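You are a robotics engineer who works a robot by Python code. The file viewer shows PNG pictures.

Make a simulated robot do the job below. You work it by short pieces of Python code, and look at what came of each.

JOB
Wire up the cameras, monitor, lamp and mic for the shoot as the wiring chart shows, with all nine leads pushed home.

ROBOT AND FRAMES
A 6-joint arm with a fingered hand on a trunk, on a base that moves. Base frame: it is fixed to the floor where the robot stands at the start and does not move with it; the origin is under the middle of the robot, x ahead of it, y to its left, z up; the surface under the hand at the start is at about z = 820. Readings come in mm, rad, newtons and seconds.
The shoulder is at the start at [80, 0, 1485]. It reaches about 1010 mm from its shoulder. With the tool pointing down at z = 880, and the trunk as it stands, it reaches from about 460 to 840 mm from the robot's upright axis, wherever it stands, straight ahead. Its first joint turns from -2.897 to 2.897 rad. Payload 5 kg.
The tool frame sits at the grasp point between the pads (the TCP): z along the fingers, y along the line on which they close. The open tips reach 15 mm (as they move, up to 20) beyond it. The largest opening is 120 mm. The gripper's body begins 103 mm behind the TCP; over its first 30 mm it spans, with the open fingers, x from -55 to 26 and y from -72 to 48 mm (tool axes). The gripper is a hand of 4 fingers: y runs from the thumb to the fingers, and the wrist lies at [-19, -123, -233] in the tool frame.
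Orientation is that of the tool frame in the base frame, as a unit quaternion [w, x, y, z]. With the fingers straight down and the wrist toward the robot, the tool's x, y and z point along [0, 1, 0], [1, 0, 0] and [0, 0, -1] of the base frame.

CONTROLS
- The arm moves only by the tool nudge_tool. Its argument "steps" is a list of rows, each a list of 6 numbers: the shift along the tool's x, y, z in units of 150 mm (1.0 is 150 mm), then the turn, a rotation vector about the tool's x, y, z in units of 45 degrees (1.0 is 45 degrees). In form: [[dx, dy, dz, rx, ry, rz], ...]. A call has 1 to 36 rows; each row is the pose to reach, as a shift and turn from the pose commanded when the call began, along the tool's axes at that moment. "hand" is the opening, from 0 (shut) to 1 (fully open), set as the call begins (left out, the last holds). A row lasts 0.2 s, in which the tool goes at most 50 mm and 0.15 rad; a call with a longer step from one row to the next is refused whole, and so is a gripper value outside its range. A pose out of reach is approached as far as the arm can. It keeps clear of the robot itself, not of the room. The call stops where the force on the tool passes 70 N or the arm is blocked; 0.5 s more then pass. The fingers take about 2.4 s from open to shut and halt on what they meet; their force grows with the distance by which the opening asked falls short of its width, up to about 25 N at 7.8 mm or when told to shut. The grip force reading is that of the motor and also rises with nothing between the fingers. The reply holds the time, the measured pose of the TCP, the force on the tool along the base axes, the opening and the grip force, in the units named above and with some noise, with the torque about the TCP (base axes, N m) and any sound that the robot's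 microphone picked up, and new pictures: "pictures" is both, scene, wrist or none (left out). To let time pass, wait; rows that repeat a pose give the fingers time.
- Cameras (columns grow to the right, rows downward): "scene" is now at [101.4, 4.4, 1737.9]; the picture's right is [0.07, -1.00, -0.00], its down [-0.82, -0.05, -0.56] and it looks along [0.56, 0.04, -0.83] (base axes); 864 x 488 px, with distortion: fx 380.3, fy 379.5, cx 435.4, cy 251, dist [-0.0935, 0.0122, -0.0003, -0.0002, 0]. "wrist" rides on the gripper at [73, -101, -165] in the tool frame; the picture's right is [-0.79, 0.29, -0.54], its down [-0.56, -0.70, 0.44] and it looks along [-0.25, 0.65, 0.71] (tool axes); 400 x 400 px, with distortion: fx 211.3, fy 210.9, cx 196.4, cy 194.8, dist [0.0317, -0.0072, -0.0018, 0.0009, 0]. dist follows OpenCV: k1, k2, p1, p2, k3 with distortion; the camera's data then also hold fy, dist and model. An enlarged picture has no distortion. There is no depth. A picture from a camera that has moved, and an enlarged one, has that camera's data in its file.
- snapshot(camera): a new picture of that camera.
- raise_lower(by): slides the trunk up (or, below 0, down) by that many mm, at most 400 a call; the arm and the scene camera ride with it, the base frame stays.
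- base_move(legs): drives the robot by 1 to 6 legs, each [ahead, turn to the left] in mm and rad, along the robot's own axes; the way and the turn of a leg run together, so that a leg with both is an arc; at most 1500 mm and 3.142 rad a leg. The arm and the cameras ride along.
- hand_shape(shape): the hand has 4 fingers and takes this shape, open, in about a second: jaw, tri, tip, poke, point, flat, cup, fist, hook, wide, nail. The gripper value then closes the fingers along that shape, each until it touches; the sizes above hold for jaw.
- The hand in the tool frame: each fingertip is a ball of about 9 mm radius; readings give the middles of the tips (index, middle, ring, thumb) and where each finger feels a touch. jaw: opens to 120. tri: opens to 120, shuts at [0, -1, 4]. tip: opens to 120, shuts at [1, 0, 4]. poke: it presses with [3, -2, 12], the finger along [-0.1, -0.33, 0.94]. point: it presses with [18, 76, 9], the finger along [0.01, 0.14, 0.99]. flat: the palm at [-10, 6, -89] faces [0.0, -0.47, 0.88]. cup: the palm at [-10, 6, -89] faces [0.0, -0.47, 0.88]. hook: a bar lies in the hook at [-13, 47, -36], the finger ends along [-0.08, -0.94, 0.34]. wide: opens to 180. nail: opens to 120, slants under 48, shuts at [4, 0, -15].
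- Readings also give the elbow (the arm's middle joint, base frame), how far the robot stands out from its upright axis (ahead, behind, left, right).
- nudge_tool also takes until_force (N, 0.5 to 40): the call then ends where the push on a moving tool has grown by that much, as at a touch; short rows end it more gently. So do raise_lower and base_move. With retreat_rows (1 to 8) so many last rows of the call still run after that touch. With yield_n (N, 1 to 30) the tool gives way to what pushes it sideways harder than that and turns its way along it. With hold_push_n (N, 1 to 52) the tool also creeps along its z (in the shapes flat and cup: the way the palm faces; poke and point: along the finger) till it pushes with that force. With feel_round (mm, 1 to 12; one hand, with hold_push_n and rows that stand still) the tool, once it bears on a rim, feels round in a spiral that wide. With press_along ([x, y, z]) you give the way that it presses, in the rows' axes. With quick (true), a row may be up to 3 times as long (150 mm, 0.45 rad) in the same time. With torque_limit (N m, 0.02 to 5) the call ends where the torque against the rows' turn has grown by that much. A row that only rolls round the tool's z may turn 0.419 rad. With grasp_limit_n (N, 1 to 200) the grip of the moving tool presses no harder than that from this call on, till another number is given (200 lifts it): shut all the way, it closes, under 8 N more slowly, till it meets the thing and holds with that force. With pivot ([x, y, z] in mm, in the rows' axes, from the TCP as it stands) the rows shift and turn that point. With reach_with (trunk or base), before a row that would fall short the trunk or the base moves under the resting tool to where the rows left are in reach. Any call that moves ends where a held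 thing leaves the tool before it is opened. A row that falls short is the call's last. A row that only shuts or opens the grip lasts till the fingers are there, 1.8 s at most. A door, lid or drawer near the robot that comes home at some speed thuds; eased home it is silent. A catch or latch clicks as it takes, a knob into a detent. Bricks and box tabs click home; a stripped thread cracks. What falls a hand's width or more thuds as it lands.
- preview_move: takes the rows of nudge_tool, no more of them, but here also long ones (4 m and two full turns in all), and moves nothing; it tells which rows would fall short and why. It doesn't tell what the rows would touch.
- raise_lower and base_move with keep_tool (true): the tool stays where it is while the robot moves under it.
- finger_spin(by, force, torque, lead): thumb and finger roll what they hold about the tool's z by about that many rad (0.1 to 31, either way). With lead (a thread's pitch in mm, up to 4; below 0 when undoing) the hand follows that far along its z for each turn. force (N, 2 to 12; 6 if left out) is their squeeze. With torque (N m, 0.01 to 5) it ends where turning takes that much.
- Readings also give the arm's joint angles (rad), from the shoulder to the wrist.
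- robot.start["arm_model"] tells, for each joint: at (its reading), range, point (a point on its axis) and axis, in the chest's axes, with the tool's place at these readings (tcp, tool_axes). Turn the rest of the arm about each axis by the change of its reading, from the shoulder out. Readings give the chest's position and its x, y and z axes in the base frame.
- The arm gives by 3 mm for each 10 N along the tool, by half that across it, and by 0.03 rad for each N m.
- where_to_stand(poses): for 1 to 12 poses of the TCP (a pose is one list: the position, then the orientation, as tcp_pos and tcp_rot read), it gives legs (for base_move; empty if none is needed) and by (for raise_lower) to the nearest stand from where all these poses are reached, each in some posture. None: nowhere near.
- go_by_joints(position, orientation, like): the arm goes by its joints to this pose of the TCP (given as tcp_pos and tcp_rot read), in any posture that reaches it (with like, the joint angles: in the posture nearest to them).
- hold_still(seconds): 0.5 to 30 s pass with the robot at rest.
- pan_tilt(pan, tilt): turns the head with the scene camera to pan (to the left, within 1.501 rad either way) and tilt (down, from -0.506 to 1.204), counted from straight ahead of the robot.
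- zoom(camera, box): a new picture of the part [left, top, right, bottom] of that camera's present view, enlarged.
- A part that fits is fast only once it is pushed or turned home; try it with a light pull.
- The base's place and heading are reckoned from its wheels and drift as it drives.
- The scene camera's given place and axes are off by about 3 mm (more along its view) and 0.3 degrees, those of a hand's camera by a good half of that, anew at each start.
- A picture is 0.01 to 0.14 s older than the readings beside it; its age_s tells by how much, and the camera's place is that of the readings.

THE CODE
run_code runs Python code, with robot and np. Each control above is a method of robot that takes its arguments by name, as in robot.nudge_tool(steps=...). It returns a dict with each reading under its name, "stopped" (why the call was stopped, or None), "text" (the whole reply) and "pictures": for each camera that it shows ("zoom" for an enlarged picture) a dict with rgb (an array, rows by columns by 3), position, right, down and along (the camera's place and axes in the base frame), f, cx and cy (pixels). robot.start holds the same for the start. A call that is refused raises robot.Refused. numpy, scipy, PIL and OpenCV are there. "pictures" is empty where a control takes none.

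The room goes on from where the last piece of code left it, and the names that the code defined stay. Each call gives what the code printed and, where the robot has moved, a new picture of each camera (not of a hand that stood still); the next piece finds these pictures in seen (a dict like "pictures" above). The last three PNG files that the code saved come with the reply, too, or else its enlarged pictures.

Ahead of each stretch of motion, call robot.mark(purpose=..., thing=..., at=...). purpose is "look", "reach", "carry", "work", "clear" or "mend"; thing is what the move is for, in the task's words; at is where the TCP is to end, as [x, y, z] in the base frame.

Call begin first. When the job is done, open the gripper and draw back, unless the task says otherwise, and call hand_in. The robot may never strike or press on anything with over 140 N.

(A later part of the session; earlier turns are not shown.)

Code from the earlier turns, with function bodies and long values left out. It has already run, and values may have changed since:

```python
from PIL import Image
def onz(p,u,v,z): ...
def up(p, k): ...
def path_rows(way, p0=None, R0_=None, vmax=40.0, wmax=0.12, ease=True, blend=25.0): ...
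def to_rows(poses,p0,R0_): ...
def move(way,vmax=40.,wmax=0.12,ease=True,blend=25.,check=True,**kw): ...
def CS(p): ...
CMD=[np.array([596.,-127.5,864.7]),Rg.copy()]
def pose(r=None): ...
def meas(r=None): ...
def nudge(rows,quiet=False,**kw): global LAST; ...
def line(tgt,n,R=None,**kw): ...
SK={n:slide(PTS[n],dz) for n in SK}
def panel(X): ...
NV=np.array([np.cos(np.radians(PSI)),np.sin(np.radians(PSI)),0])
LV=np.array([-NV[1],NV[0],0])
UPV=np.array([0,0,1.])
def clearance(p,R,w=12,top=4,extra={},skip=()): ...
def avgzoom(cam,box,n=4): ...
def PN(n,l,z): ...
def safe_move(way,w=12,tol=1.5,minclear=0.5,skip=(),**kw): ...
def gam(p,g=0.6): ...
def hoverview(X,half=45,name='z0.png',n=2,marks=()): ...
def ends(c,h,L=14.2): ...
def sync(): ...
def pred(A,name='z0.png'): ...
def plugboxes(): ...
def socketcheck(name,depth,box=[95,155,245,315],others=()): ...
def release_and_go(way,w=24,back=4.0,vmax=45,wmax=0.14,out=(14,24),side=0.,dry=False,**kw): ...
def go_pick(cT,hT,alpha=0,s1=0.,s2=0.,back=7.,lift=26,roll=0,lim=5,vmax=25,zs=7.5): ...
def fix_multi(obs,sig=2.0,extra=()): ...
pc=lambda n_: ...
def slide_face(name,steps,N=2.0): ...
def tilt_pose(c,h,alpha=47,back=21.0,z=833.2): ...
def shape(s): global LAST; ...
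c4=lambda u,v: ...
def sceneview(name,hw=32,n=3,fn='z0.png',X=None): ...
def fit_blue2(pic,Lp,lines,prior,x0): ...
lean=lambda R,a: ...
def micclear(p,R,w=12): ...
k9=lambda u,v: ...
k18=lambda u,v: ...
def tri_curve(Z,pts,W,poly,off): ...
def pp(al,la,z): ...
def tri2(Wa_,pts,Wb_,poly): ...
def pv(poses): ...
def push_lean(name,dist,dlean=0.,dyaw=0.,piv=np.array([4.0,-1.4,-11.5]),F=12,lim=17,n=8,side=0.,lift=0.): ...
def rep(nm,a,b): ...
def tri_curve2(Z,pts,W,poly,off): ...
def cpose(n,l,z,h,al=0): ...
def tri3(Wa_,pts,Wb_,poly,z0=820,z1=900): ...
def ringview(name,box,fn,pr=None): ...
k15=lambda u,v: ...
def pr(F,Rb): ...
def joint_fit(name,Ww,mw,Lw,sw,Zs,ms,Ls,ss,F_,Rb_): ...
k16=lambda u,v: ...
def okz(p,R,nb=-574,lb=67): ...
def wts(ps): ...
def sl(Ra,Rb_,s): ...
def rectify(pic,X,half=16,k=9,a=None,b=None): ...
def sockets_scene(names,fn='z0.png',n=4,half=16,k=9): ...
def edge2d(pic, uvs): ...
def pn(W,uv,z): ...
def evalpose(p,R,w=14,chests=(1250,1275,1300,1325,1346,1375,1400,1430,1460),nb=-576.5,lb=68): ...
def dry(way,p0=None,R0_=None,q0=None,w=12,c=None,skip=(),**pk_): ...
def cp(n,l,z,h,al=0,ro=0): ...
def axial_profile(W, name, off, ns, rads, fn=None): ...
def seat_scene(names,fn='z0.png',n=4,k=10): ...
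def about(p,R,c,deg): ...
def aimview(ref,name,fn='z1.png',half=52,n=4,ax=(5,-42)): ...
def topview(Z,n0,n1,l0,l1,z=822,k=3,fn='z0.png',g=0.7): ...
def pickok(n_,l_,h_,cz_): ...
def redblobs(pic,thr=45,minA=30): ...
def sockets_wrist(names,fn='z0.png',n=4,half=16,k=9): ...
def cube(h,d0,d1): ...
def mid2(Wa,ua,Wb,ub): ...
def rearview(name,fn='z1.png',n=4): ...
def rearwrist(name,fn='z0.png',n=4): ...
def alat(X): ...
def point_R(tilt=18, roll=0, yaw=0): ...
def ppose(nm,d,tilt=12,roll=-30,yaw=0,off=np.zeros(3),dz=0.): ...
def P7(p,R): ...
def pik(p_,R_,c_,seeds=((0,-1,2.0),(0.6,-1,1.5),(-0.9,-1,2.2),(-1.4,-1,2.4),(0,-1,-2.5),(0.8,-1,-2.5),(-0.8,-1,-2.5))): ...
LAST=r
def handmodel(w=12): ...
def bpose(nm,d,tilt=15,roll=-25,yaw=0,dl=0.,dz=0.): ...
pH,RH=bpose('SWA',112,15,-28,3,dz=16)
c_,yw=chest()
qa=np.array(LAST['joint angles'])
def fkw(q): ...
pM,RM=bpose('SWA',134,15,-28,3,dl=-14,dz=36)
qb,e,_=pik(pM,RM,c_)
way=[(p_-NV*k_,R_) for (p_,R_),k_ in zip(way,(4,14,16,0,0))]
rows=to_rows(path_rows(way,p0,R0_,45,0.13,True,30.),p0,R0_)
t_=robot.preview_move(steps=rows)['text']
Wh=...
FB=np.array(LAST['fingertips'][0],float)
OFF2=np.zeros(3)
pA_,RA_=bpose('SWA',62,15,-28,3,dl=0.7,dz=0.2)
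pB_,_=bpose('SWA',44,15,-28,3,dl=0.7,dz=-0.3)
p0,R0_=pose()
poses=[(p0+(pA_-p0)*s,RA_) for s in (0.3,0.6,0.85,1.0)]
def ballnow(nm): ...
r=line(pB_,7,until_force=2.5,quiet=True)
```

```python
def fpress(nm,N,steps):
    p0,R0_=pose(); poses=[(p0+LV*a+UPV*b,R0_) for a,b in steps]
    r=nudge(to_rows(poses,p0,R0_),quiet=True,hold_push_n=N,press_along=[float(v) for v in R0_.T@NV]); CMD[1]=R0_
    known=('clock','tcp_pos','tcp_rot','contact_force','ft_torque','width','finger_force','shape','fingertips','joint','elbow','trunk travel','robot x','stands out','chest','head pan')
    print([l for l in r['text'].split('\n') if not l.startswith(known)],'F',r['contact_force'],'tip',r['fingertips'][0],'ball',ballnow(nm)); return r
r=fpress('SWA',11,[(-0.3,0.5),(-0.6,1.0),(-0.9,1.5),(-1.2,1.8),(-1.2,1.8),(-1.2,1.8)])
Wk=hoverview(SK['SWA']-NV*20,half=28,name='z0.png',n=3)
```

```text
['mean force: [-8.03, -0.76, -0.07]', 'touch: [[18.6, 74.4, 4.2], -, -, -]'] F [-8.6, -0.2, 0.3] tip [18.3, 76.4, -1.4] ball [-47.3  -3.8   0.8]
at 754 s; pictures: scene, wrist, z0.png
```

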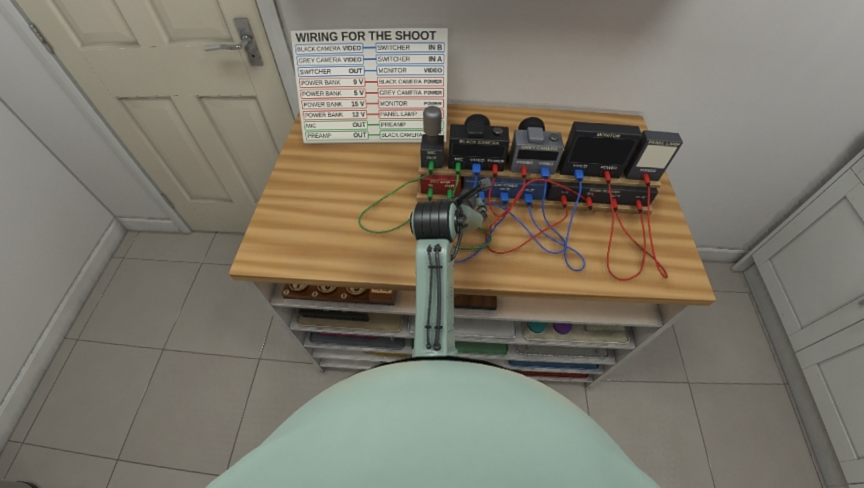

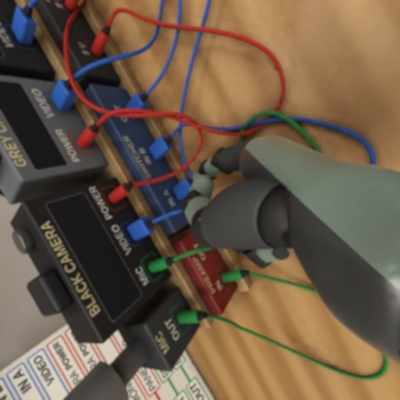

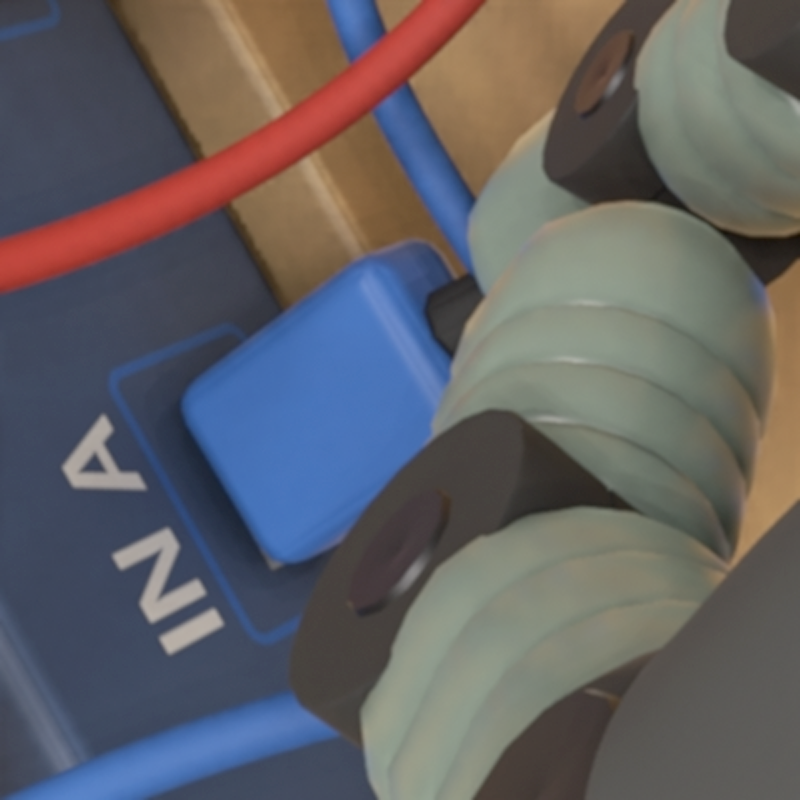

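```python
SW5=sockets_wrist(['SWA','SWB','BCVID'],'z1.png',half=18,k=12)
```

```text
SWA view dir [ 188.  -12. -206.]
SWB view dir [ 188.  -72. -207.]
BCVID view dir [ 213.    3. -139.]
at 754 s; pictures: z1.png
```

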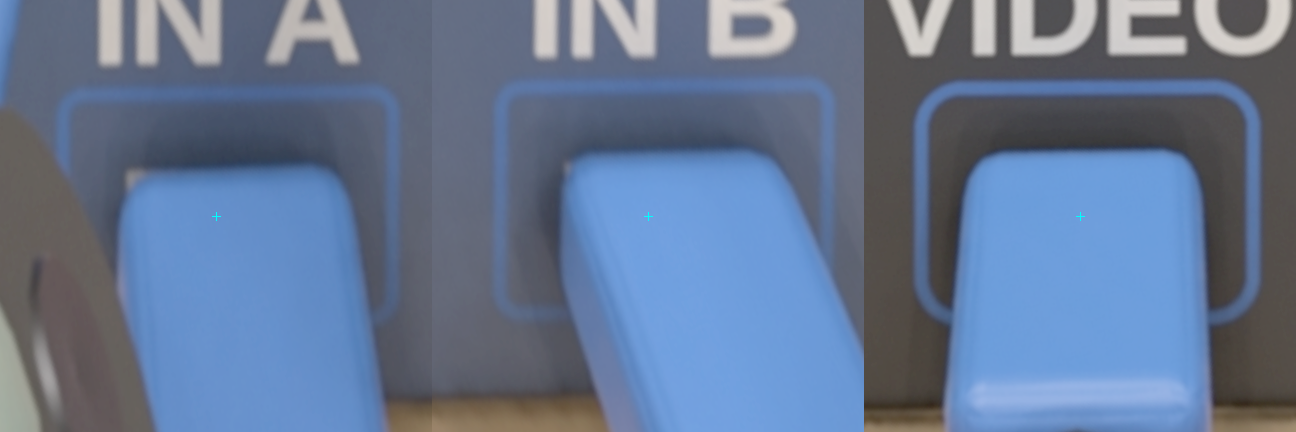

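```python
r=fpress('SWA',16,[(0.4,0.1),(0.8,0.2),(1.2,0.3),(1.4,0.4),(1.4,0.4),(1.4,0.4)])
SW5=sockets_wrist(['SWA','SWB','BCVID'],'z1.png',half=18,k=12)
```

```text
['mean force: [-14.33, -1.33, 0.35]', 'touch: [[19.3, 75.3, 6.2], -, -, -]'] F [-14.2, -1.7, 0.9] tip [17.3, 74.8, -0.4] ball [-45.6  -0.4   0.4]
SWA view dir [ 186.  -13. -205.]
SWB view dir [ 186.  -74. -205.]
BCVID view dir [ 212.    2. -138.]
at 756 s; pictures: scene, wrist, z1.png
```

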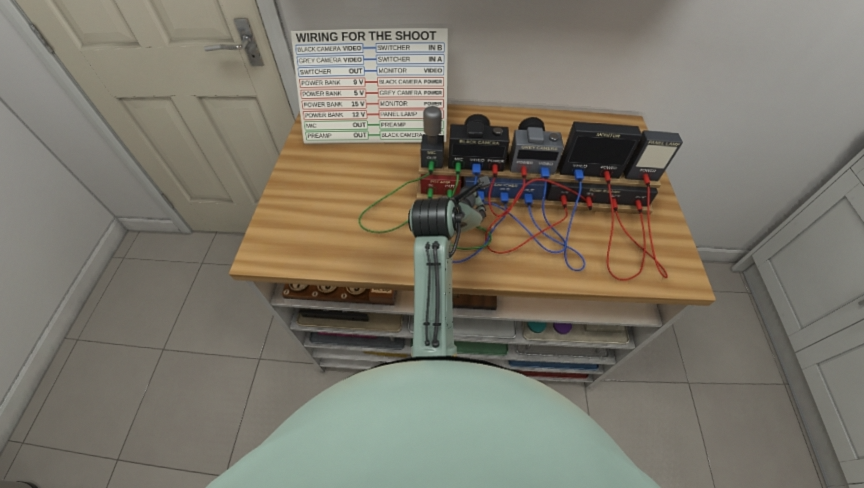

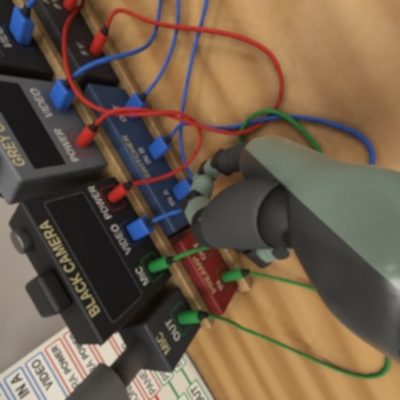

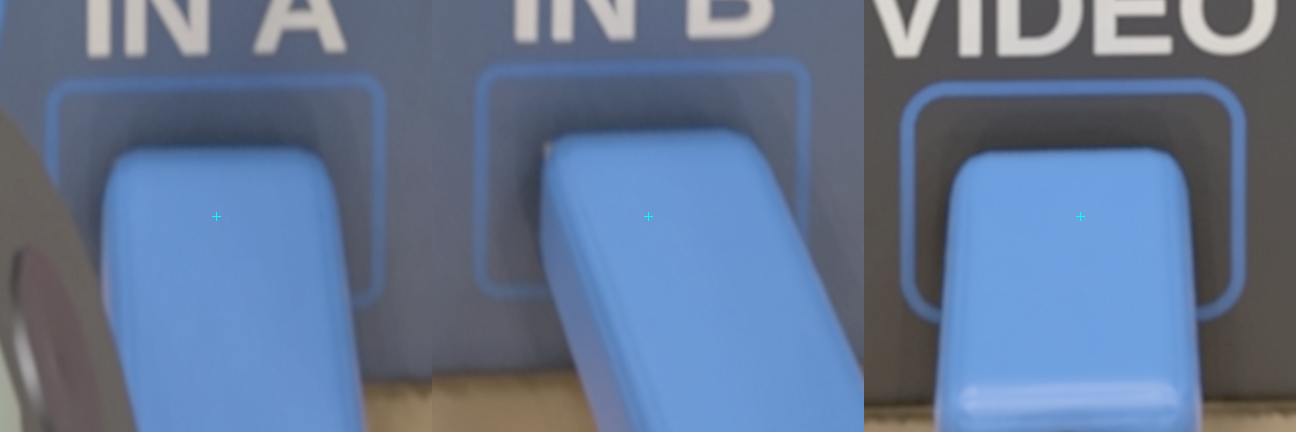

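```python
FB=np.array([17.8,75.6,-0.9])
p0,R0_=pose()
pH,RH=bpose('PREOUT',118,15,-47,0,dl=14,dz=22)
pM,RM=bpose('SWA',138,15,-36,2,dl=34,dz=42)
way=[(p0-NV*22+UPV*1.5,R0_),(p0-NV*62+UPV*15,R0_),(pM,RM),(bpose('PREOUT',138,15,-47,0,dl=12,dz=38)[0],RH),(pH,RH)]
q=dry(way,vmax=25,wmax=0.1,blend=14.,skip=['relief SWA'])
rows=to_rows(path_rows(way,p0,R0_,25,0.1,True,14.),p0,R0_); t_=robot.preview_move(steps=rows)['text']; print(t_[:160]); assert t_.startswith('every')
robot.mark(purpose='reach',thing='green plug in preamp OUT, to push it fully home',at=[float(v) for v in pH])
r=move(way,vmax=25,wmax=0.1,blend=14.); sync()
SW6=sockets_wrist(['PREIN','PREOUT','SWA','SWB'],'z1.png',half=18,k=10)
Wh=hoverview(SK['PREOUT']-NV*35,half=45,name='z0.png',n=3,marks=[SK[nm]-NV*d for nm in ('PREOUT','PREIN') for d in (0,28,37)])
```

```text
10 rows; err 0.0 q [-0.45  0.01  1.95 -0.72 -1.41  2.77] [-0.07  0.15  2.2  -0.24 -1.26  2.9 ] (19.3, 'index', 'plug SWA') (176, 'table')
every row is in reach
fingertips at the last pose, as now bent (base frame): [[646.0, 73.0, 881.0], [571.0, 140.0, 928.0], [560.0, 155.0, 918.0], [616.0, 92.0, 
t 758.4 p [640.7 137.4 920.6] F [0.0, 0.3, -0.3] T [0.0, -0.01, -0.01] w 0.0 ff 0.1 stop None
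   tips [17.3, 74.8, -0.4] [22.3, 36.0, -32.1] q [-0.44, 0.077, 0.0, 1.995, -0.71, -1.363, 2.889]
   > joints allow a turn about the tool's z of: [0.349, -2.094]
   cmd [633.675 137.4   917.991] fk [641.16  137.707 920.913] dR [0.003 0.169 0.217]
sync preview [640.4 139.  920.2] meas [640.9 137.6 920.8] dR [0.09 0.1  0.11]
PREIN view dir [ 257.  -39. -215.]
PREOUT view dir [ 257.  -87. -215.]
SWA view dir [ 257. -164. -215.]
SWB view dir [ 257. -224. -215.]
mark [278.  469.7]
mark [373.7 414.4]
mark [406.7 395.4]
mark [341.  728.1]
mark [443.7 685.3]
mark [479.1 670.5]
at 758 s; pictures: scene, wrist, z1.png, z0.png
```

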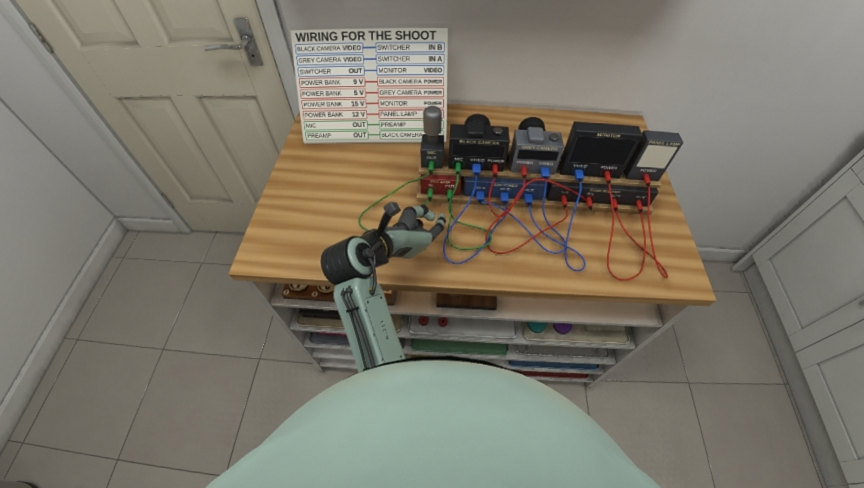

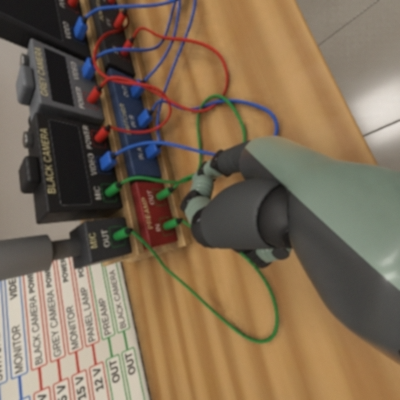

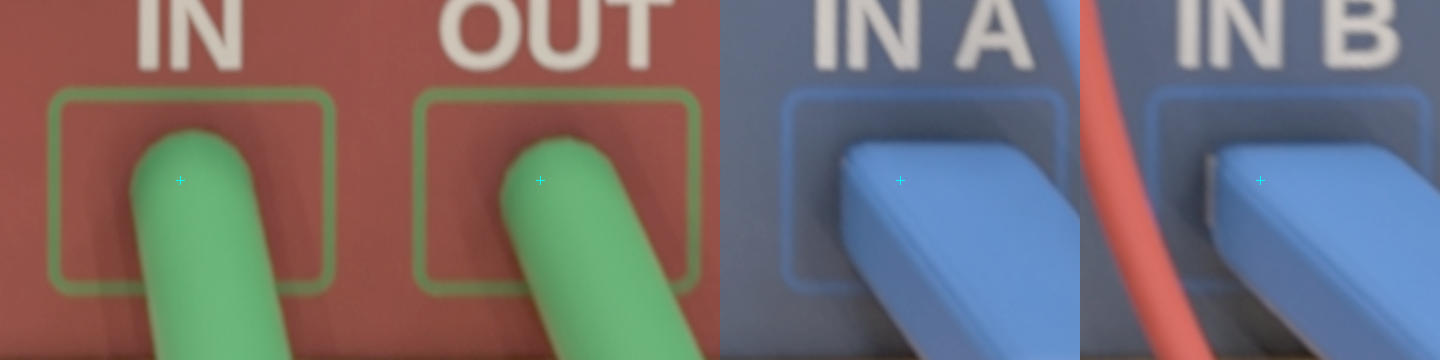

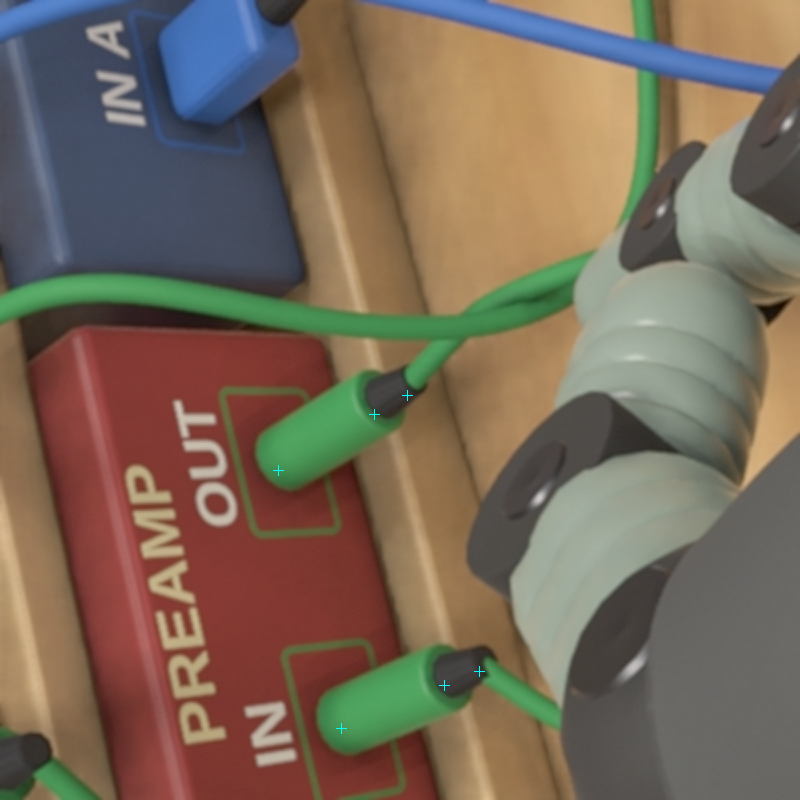

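```python
for z in (856,857.3): print(z,(panel(onz(Wh,414,382,z))-panel(SK['PREOUT'])).round(1),(panel(onz(Wh,484,662,z))-panel(SK['PREIN'])).round(1))
p0,R0_=pose(); print(ballnow('PREOUT'))
W_=[bpose('PREOUT',d,15,-47,0,dl=a,dz=b)[0] for d,a,b in ((92,13,14),(75,10,8),(64,4,3.5),(58,0.2,1.5))]
pB_,RA_=bpose('PREOUT',44,15,-47,0,dl=-0.7,dz=0.5)
robot.mark(purpose='work',thing='green plug in preamp OUT: push it fully home',at=[float(v) for v in pB_-NV*3.5])
r=nudge(to_rows([(w_,RA_) for w_ in W_],p0,R0_),quiet=True); print(r['stopped'],r['contact_force'],r.get('touch'),ballnow('PREOUT'))
assert abs(r['contact_force'][0])<3
r=line(pB_,6,until_force=2.5,quiet=True); CMD[1]=RA_; print((r['stopped'] or 'free')[:40],r['contact_force'],r.get('touch'),r['fingertips'][0],ballnow('PREOUT'))
Wk=hoverview(SK['PREOUT']-NV*25,half=30,name='z0.png',n=3)
Zs=rearview('PREOUT',fn='z2.png')
```

```text
856 [-38.8  -1.7  -0.6] [-37.9  -1.1  -0.6]
857.3 [-40.2  -1.2   0.7] [-39.3  -0.9   0.7]
[-110.2   14.5   24.9]
None [-1.5, 0.0, 0.6] None [-58.1   1.9   1.6]
stopped in row 5: the force on the tool  [-2.4, -0.1, -0.5] None [17.6, 75.5, 0.3] [-52.4  -0.5   0.6]
0 438 127; 10 436 166; 20 434 204; 28 432 236; 37 430 272; 47.3 427 313;
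at 761 s; pictures: scene, wrist, z0.png, z2.png
```

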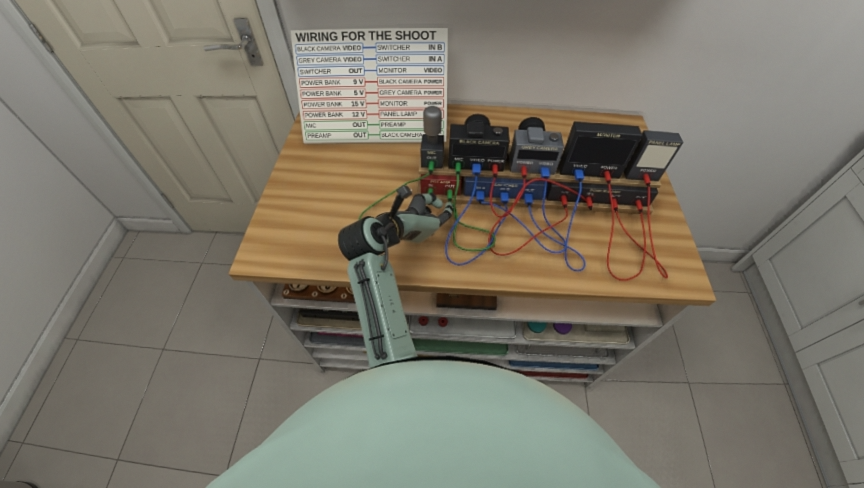

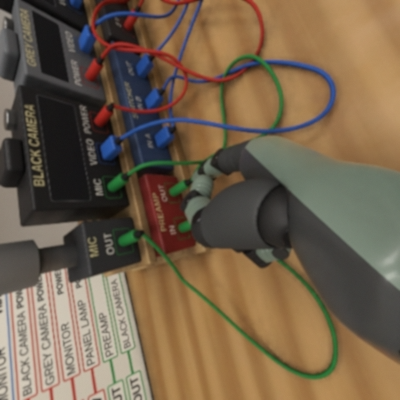

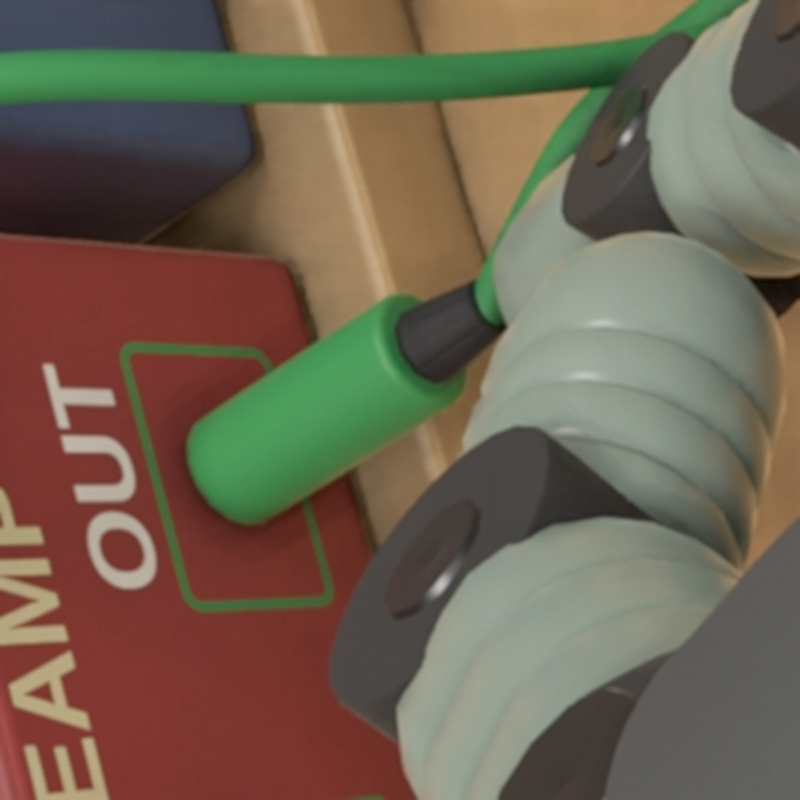

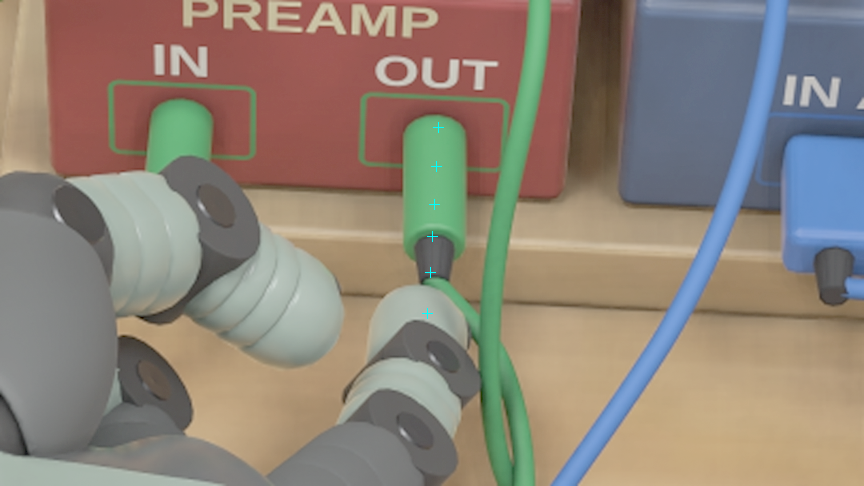

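```python
r=fpress('PREOUT',13,[(-0.7,0.0),(-1.1,0.1),(-1.2,0.2),(-1.2,0.3),(-1.2,0.3),(-1.2,0.3),(-1.2,0.3)])
SW7=sockets_wrist(['PREOUT'],'z1.png',half=18,k=10)
SE7=seat_scene(['PREIN','PREOUT','SWA','SWB'],'z0.png')
Zs=rearview('PREOUT',fn='z2.png')
```

```text
['mean force: [-8.21, -0.31, 0.22]', 'touch: [[19.0, 75.0, 7.3], -, -, -]'] F [-9.2, -0.8, 0.0] tip [17.1, 76.3, -0.5] ball [-48.2  -1.8  -0.6]
PREOUT view dir [ 193.  -72. -190.]
0 438 127; 10 435 166; 20 433 205; 28 431 236; 37 429 272; 47.3 427 313;
at 763 s; pictures: scene, wrist, z1.png, z0.png, z2.png
```

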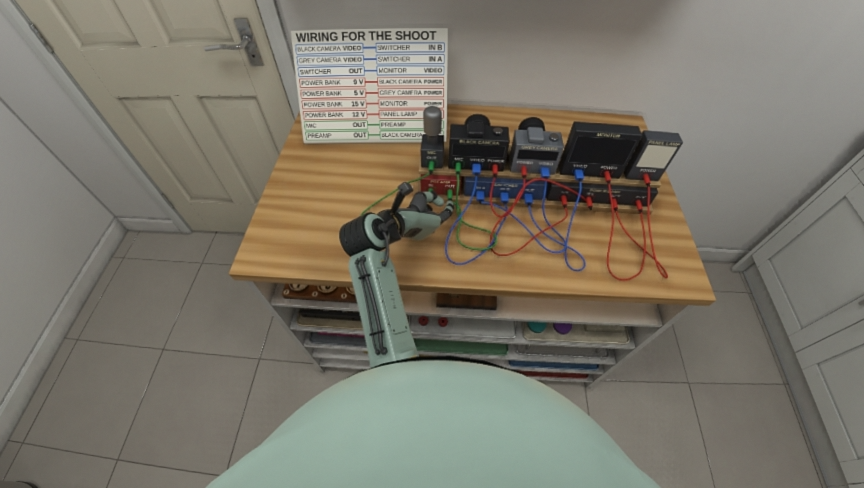

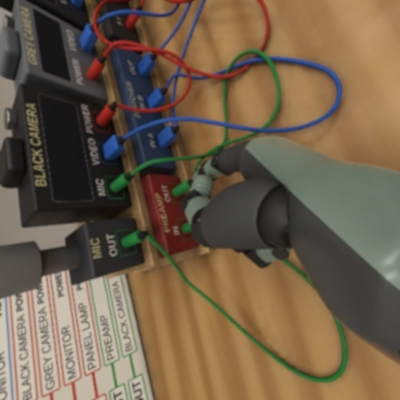

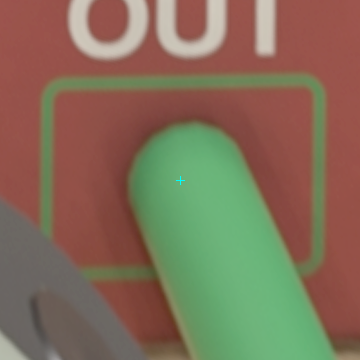

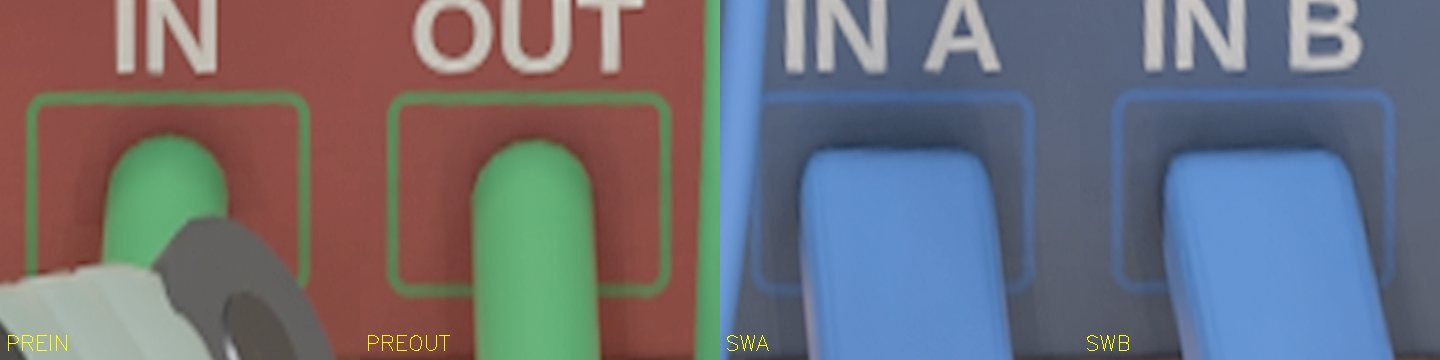

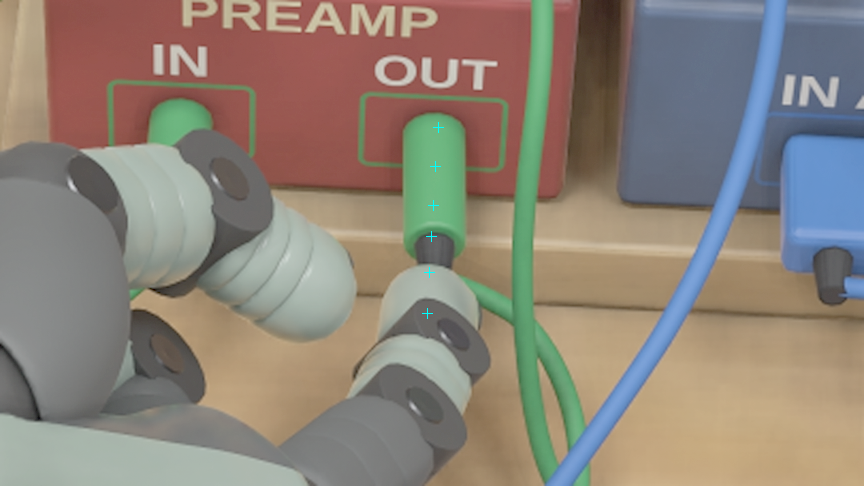

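```python
r=fpress('PREOUT',17,[(0.3,0.3),(0.6,0.6),(0.8,0.8),(0.8,0.8),(0.8,0.8),(0.8,0.8)])
SE7=seat_scene(['PREIN','PREOUT','MICOUT','BCMIC'],'z0.png')
Zs=rearview('PREOUT',fn='z2.png')
```

```text
['mean force: [-15.01, -0.39, 0.19]', 'touch: [[18.7, 75.6, 6.2], -, -, -]'] F [-15.4, 0.2, 1.0] tip [18.0, 75.8, -0.1] ball [-47.3  -1.9   0.5]
0 439 127; 10 436 166; 20 434 204; 28 432 236; 37 430 271; 47.3 428 313;
at 765 s; pictures: scene, wrist, z0.png, z2.png
```

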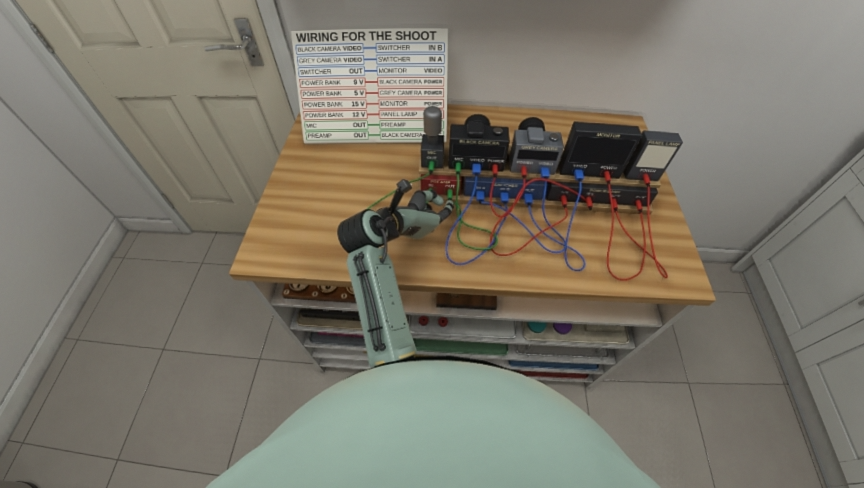

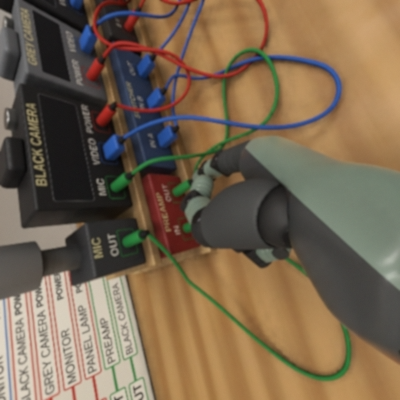

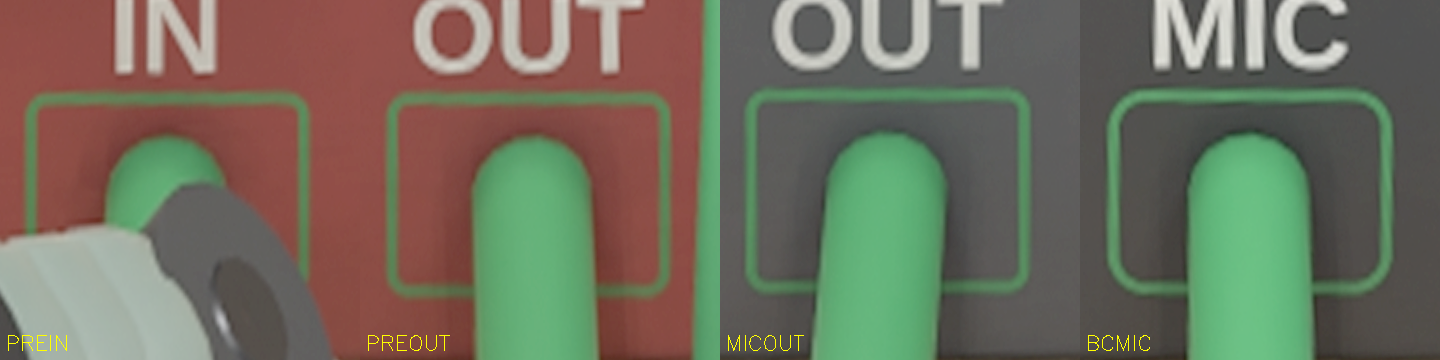

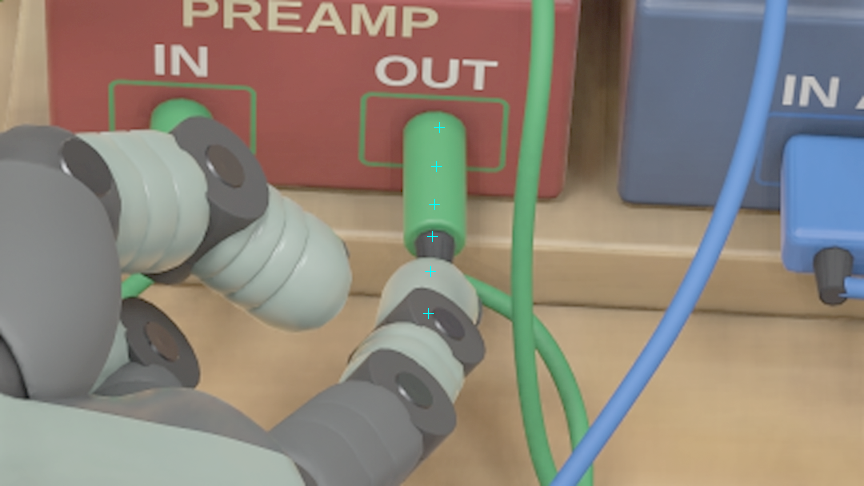

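```python
p0,R0_=pose()
pE,RE=bpose('PREOUT',190,20,-47,0,dl=95,dz=130)
way=[(p0-NV*26+LV*3+UPV*1.5,R0_),(p0-NV*66+LV*14+UPV*18,R0_),(pE,RE)]
q=dry(way,vmax=30,wmax=0.1,blend=16.,skip=['relief PREOUT'])
rows=to_rows(path_rows(way,p0,R0_,30,0.1,True,16.),p0,R0_); t_=robot.preview_move(steps=rows)['text']; print(t_[:200])
```

```text
9 rows; err 0.0 q [-0.71  0.08  1.82 -0.85 -1.85  2.74] [-0.36  0.24  2.22 -0.68 -1.24  2.9 ] (23.3, 'index', 'plug PREOUT') (147, 'table')
every row is in reach
fingertips at the last pose, as now bent (base frame): [[569.0, 147.0, 988.0], [498.0, 216.0, 1041.0], [486.0, 230.0, 1032.0], [542.0, 167.0, 1026.0]]
at 765 s; pictures: scene, wrist
```

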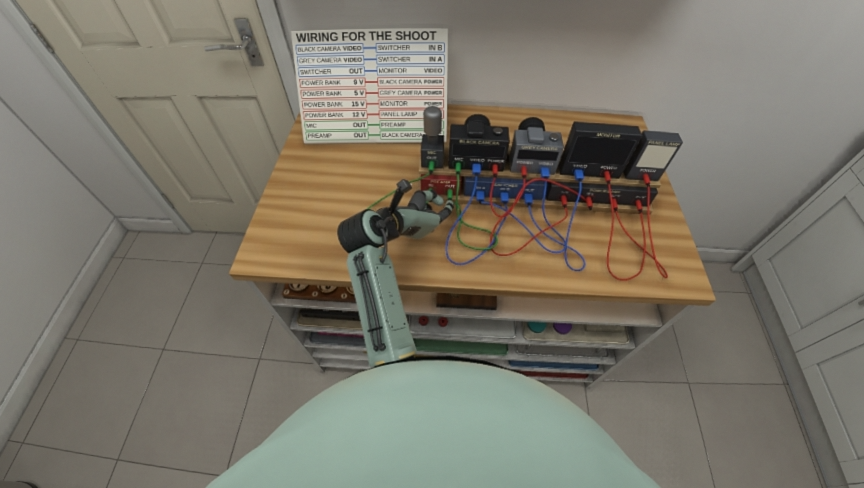

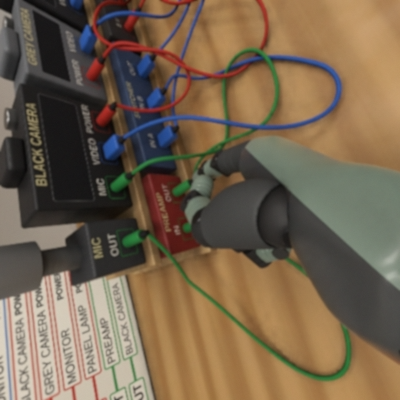

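```python
robot.mark(purpose='clear',thing='green plug in preamp OUT and the leads',at=[float(v) for v in pE])
r=move(way,vmax=30,wmax=0.1,blend=16.); sync()
shape('jaw')
NAMES=['MICOUT','BCMIC','BCVID','BCPOW','GCPOW','GCVID','MONVID','MONPOW','LAMP','PREIN','PREOUT','SWA','SWB','SWOUT','V5','V9','V12','V15']
SEF=seat_scene(NAMES[:9],'z0.png',n=5,k=8); SEG=seat_scene(NAMES[9:],'z1.png',n=5,k=8)
Zn=CS(avgzoom('scene',[340,100,700,302],4)); Image.fromarray(gam(up(Zn,1.7),0.8)).save('z2.png')
```

```text
t 767.1 p [ 566.3  214.  1026.7] F [1.3, -0.2, -0.6] T [0.02, 0.0, 0.0] w 115.4 ff 0.1 stop None
   tips [17.8, 75.5, 0.3] [22.3, 36.0, -32.1] q [-0.703, 0.246, 0.0, 2.204, -0.853, -1.85, 2.742]
   > joints allow a turn about the tool's z of: [0.349, -4.712]
   cmd [ 558.461  212.273 1025.813] fk [ 565.4    214.257 1027.588] dR [-0.107  0.005  0.015]
sync preview [ 566.4  214.4 1027.2] meas [ 565.8  214.1 1027.1] dR [ 0.03 -0.08  0.1 ]
jaw 107.7 [[7.5, 68.2, 4.3], [-14.5, 59.1, 5.1], [-36.3, 61.3, 0.5], [1.2, -66.5, 2.8]]
at 772 s; pictures: scene, wrist, z0.png, z1.png, z2.png
```

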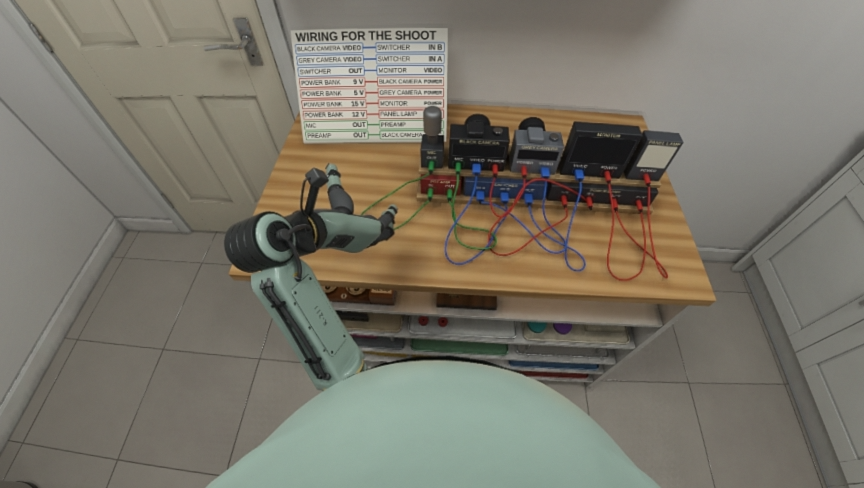

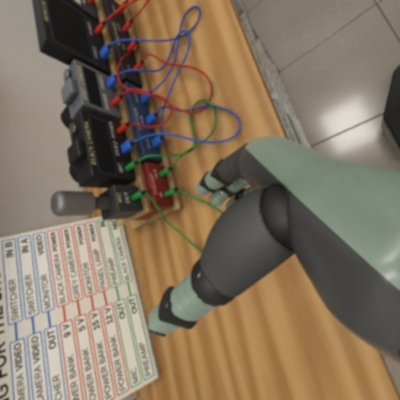

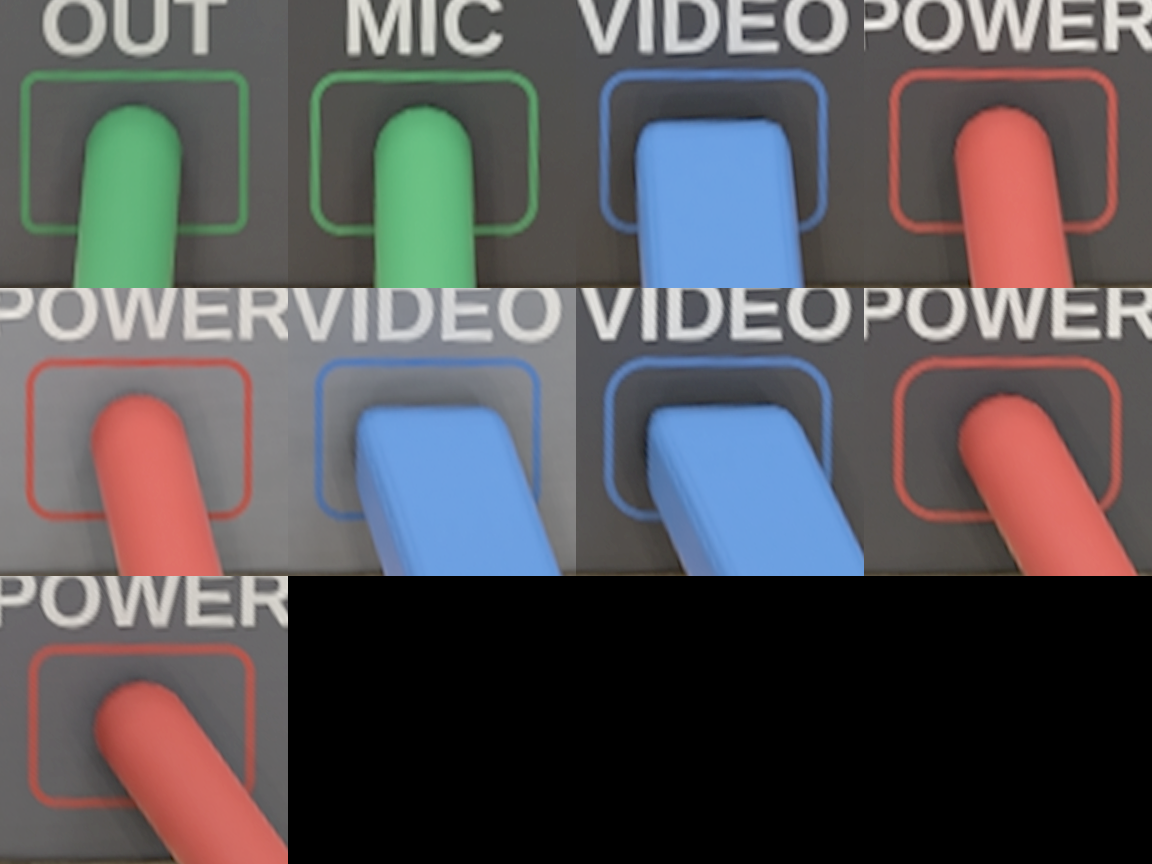

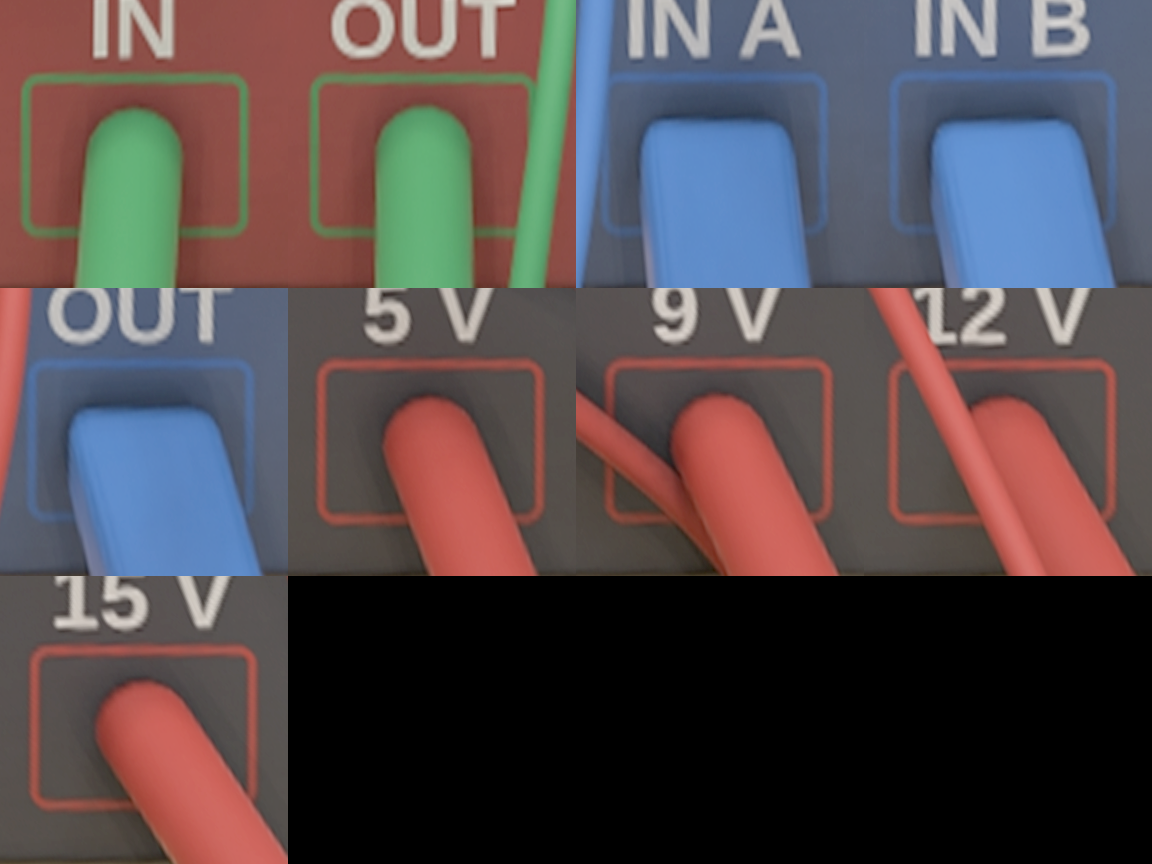

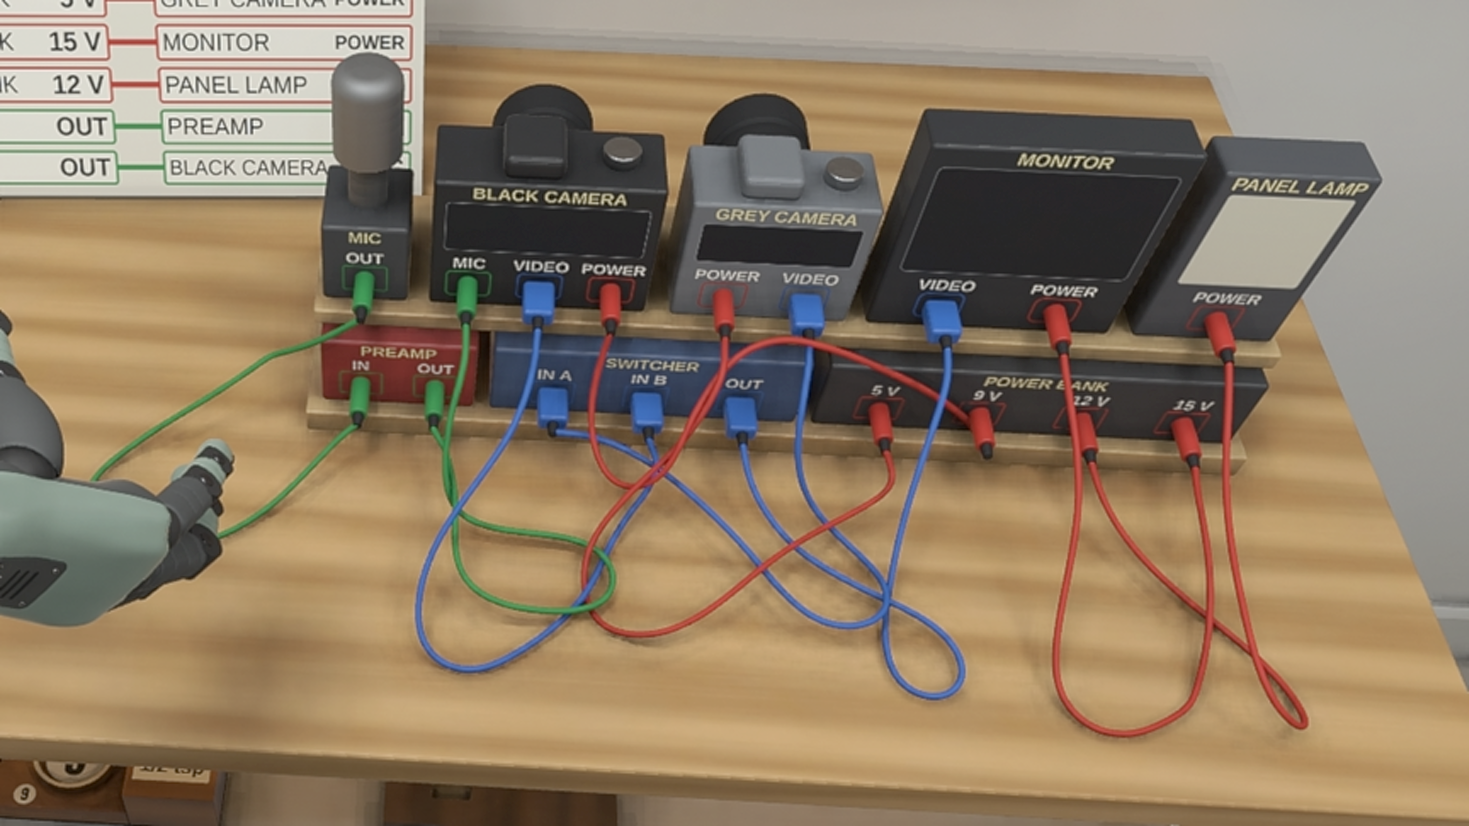

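```python
Za=avgzoom('scene',[484,170,556,210.5],8); Zb=avgzoom('scene',[525,215,605,260],8)
Image.fromarray(np.vstack([gam(Za,0.8),gam(Zb,0.8)])).save('z0.png')
Wx=hoverview(PN(-50,-90,890),half=38,name='z1.png',n=6)
Zc_=avgzoom('scene',[270,25,482,144],3); Image.fromarray(gam(Zc_,0.9)).save('z2.png')
print(LAST['width'],LAST['contact_force'],clearance(*meas(),120,1))
```

```text
107.7 [-0.5, 0.1, 0.0] [(147.7, 'index', 'table')]
at 777 s; pictures: z0.png, z1.png, z2.png
```

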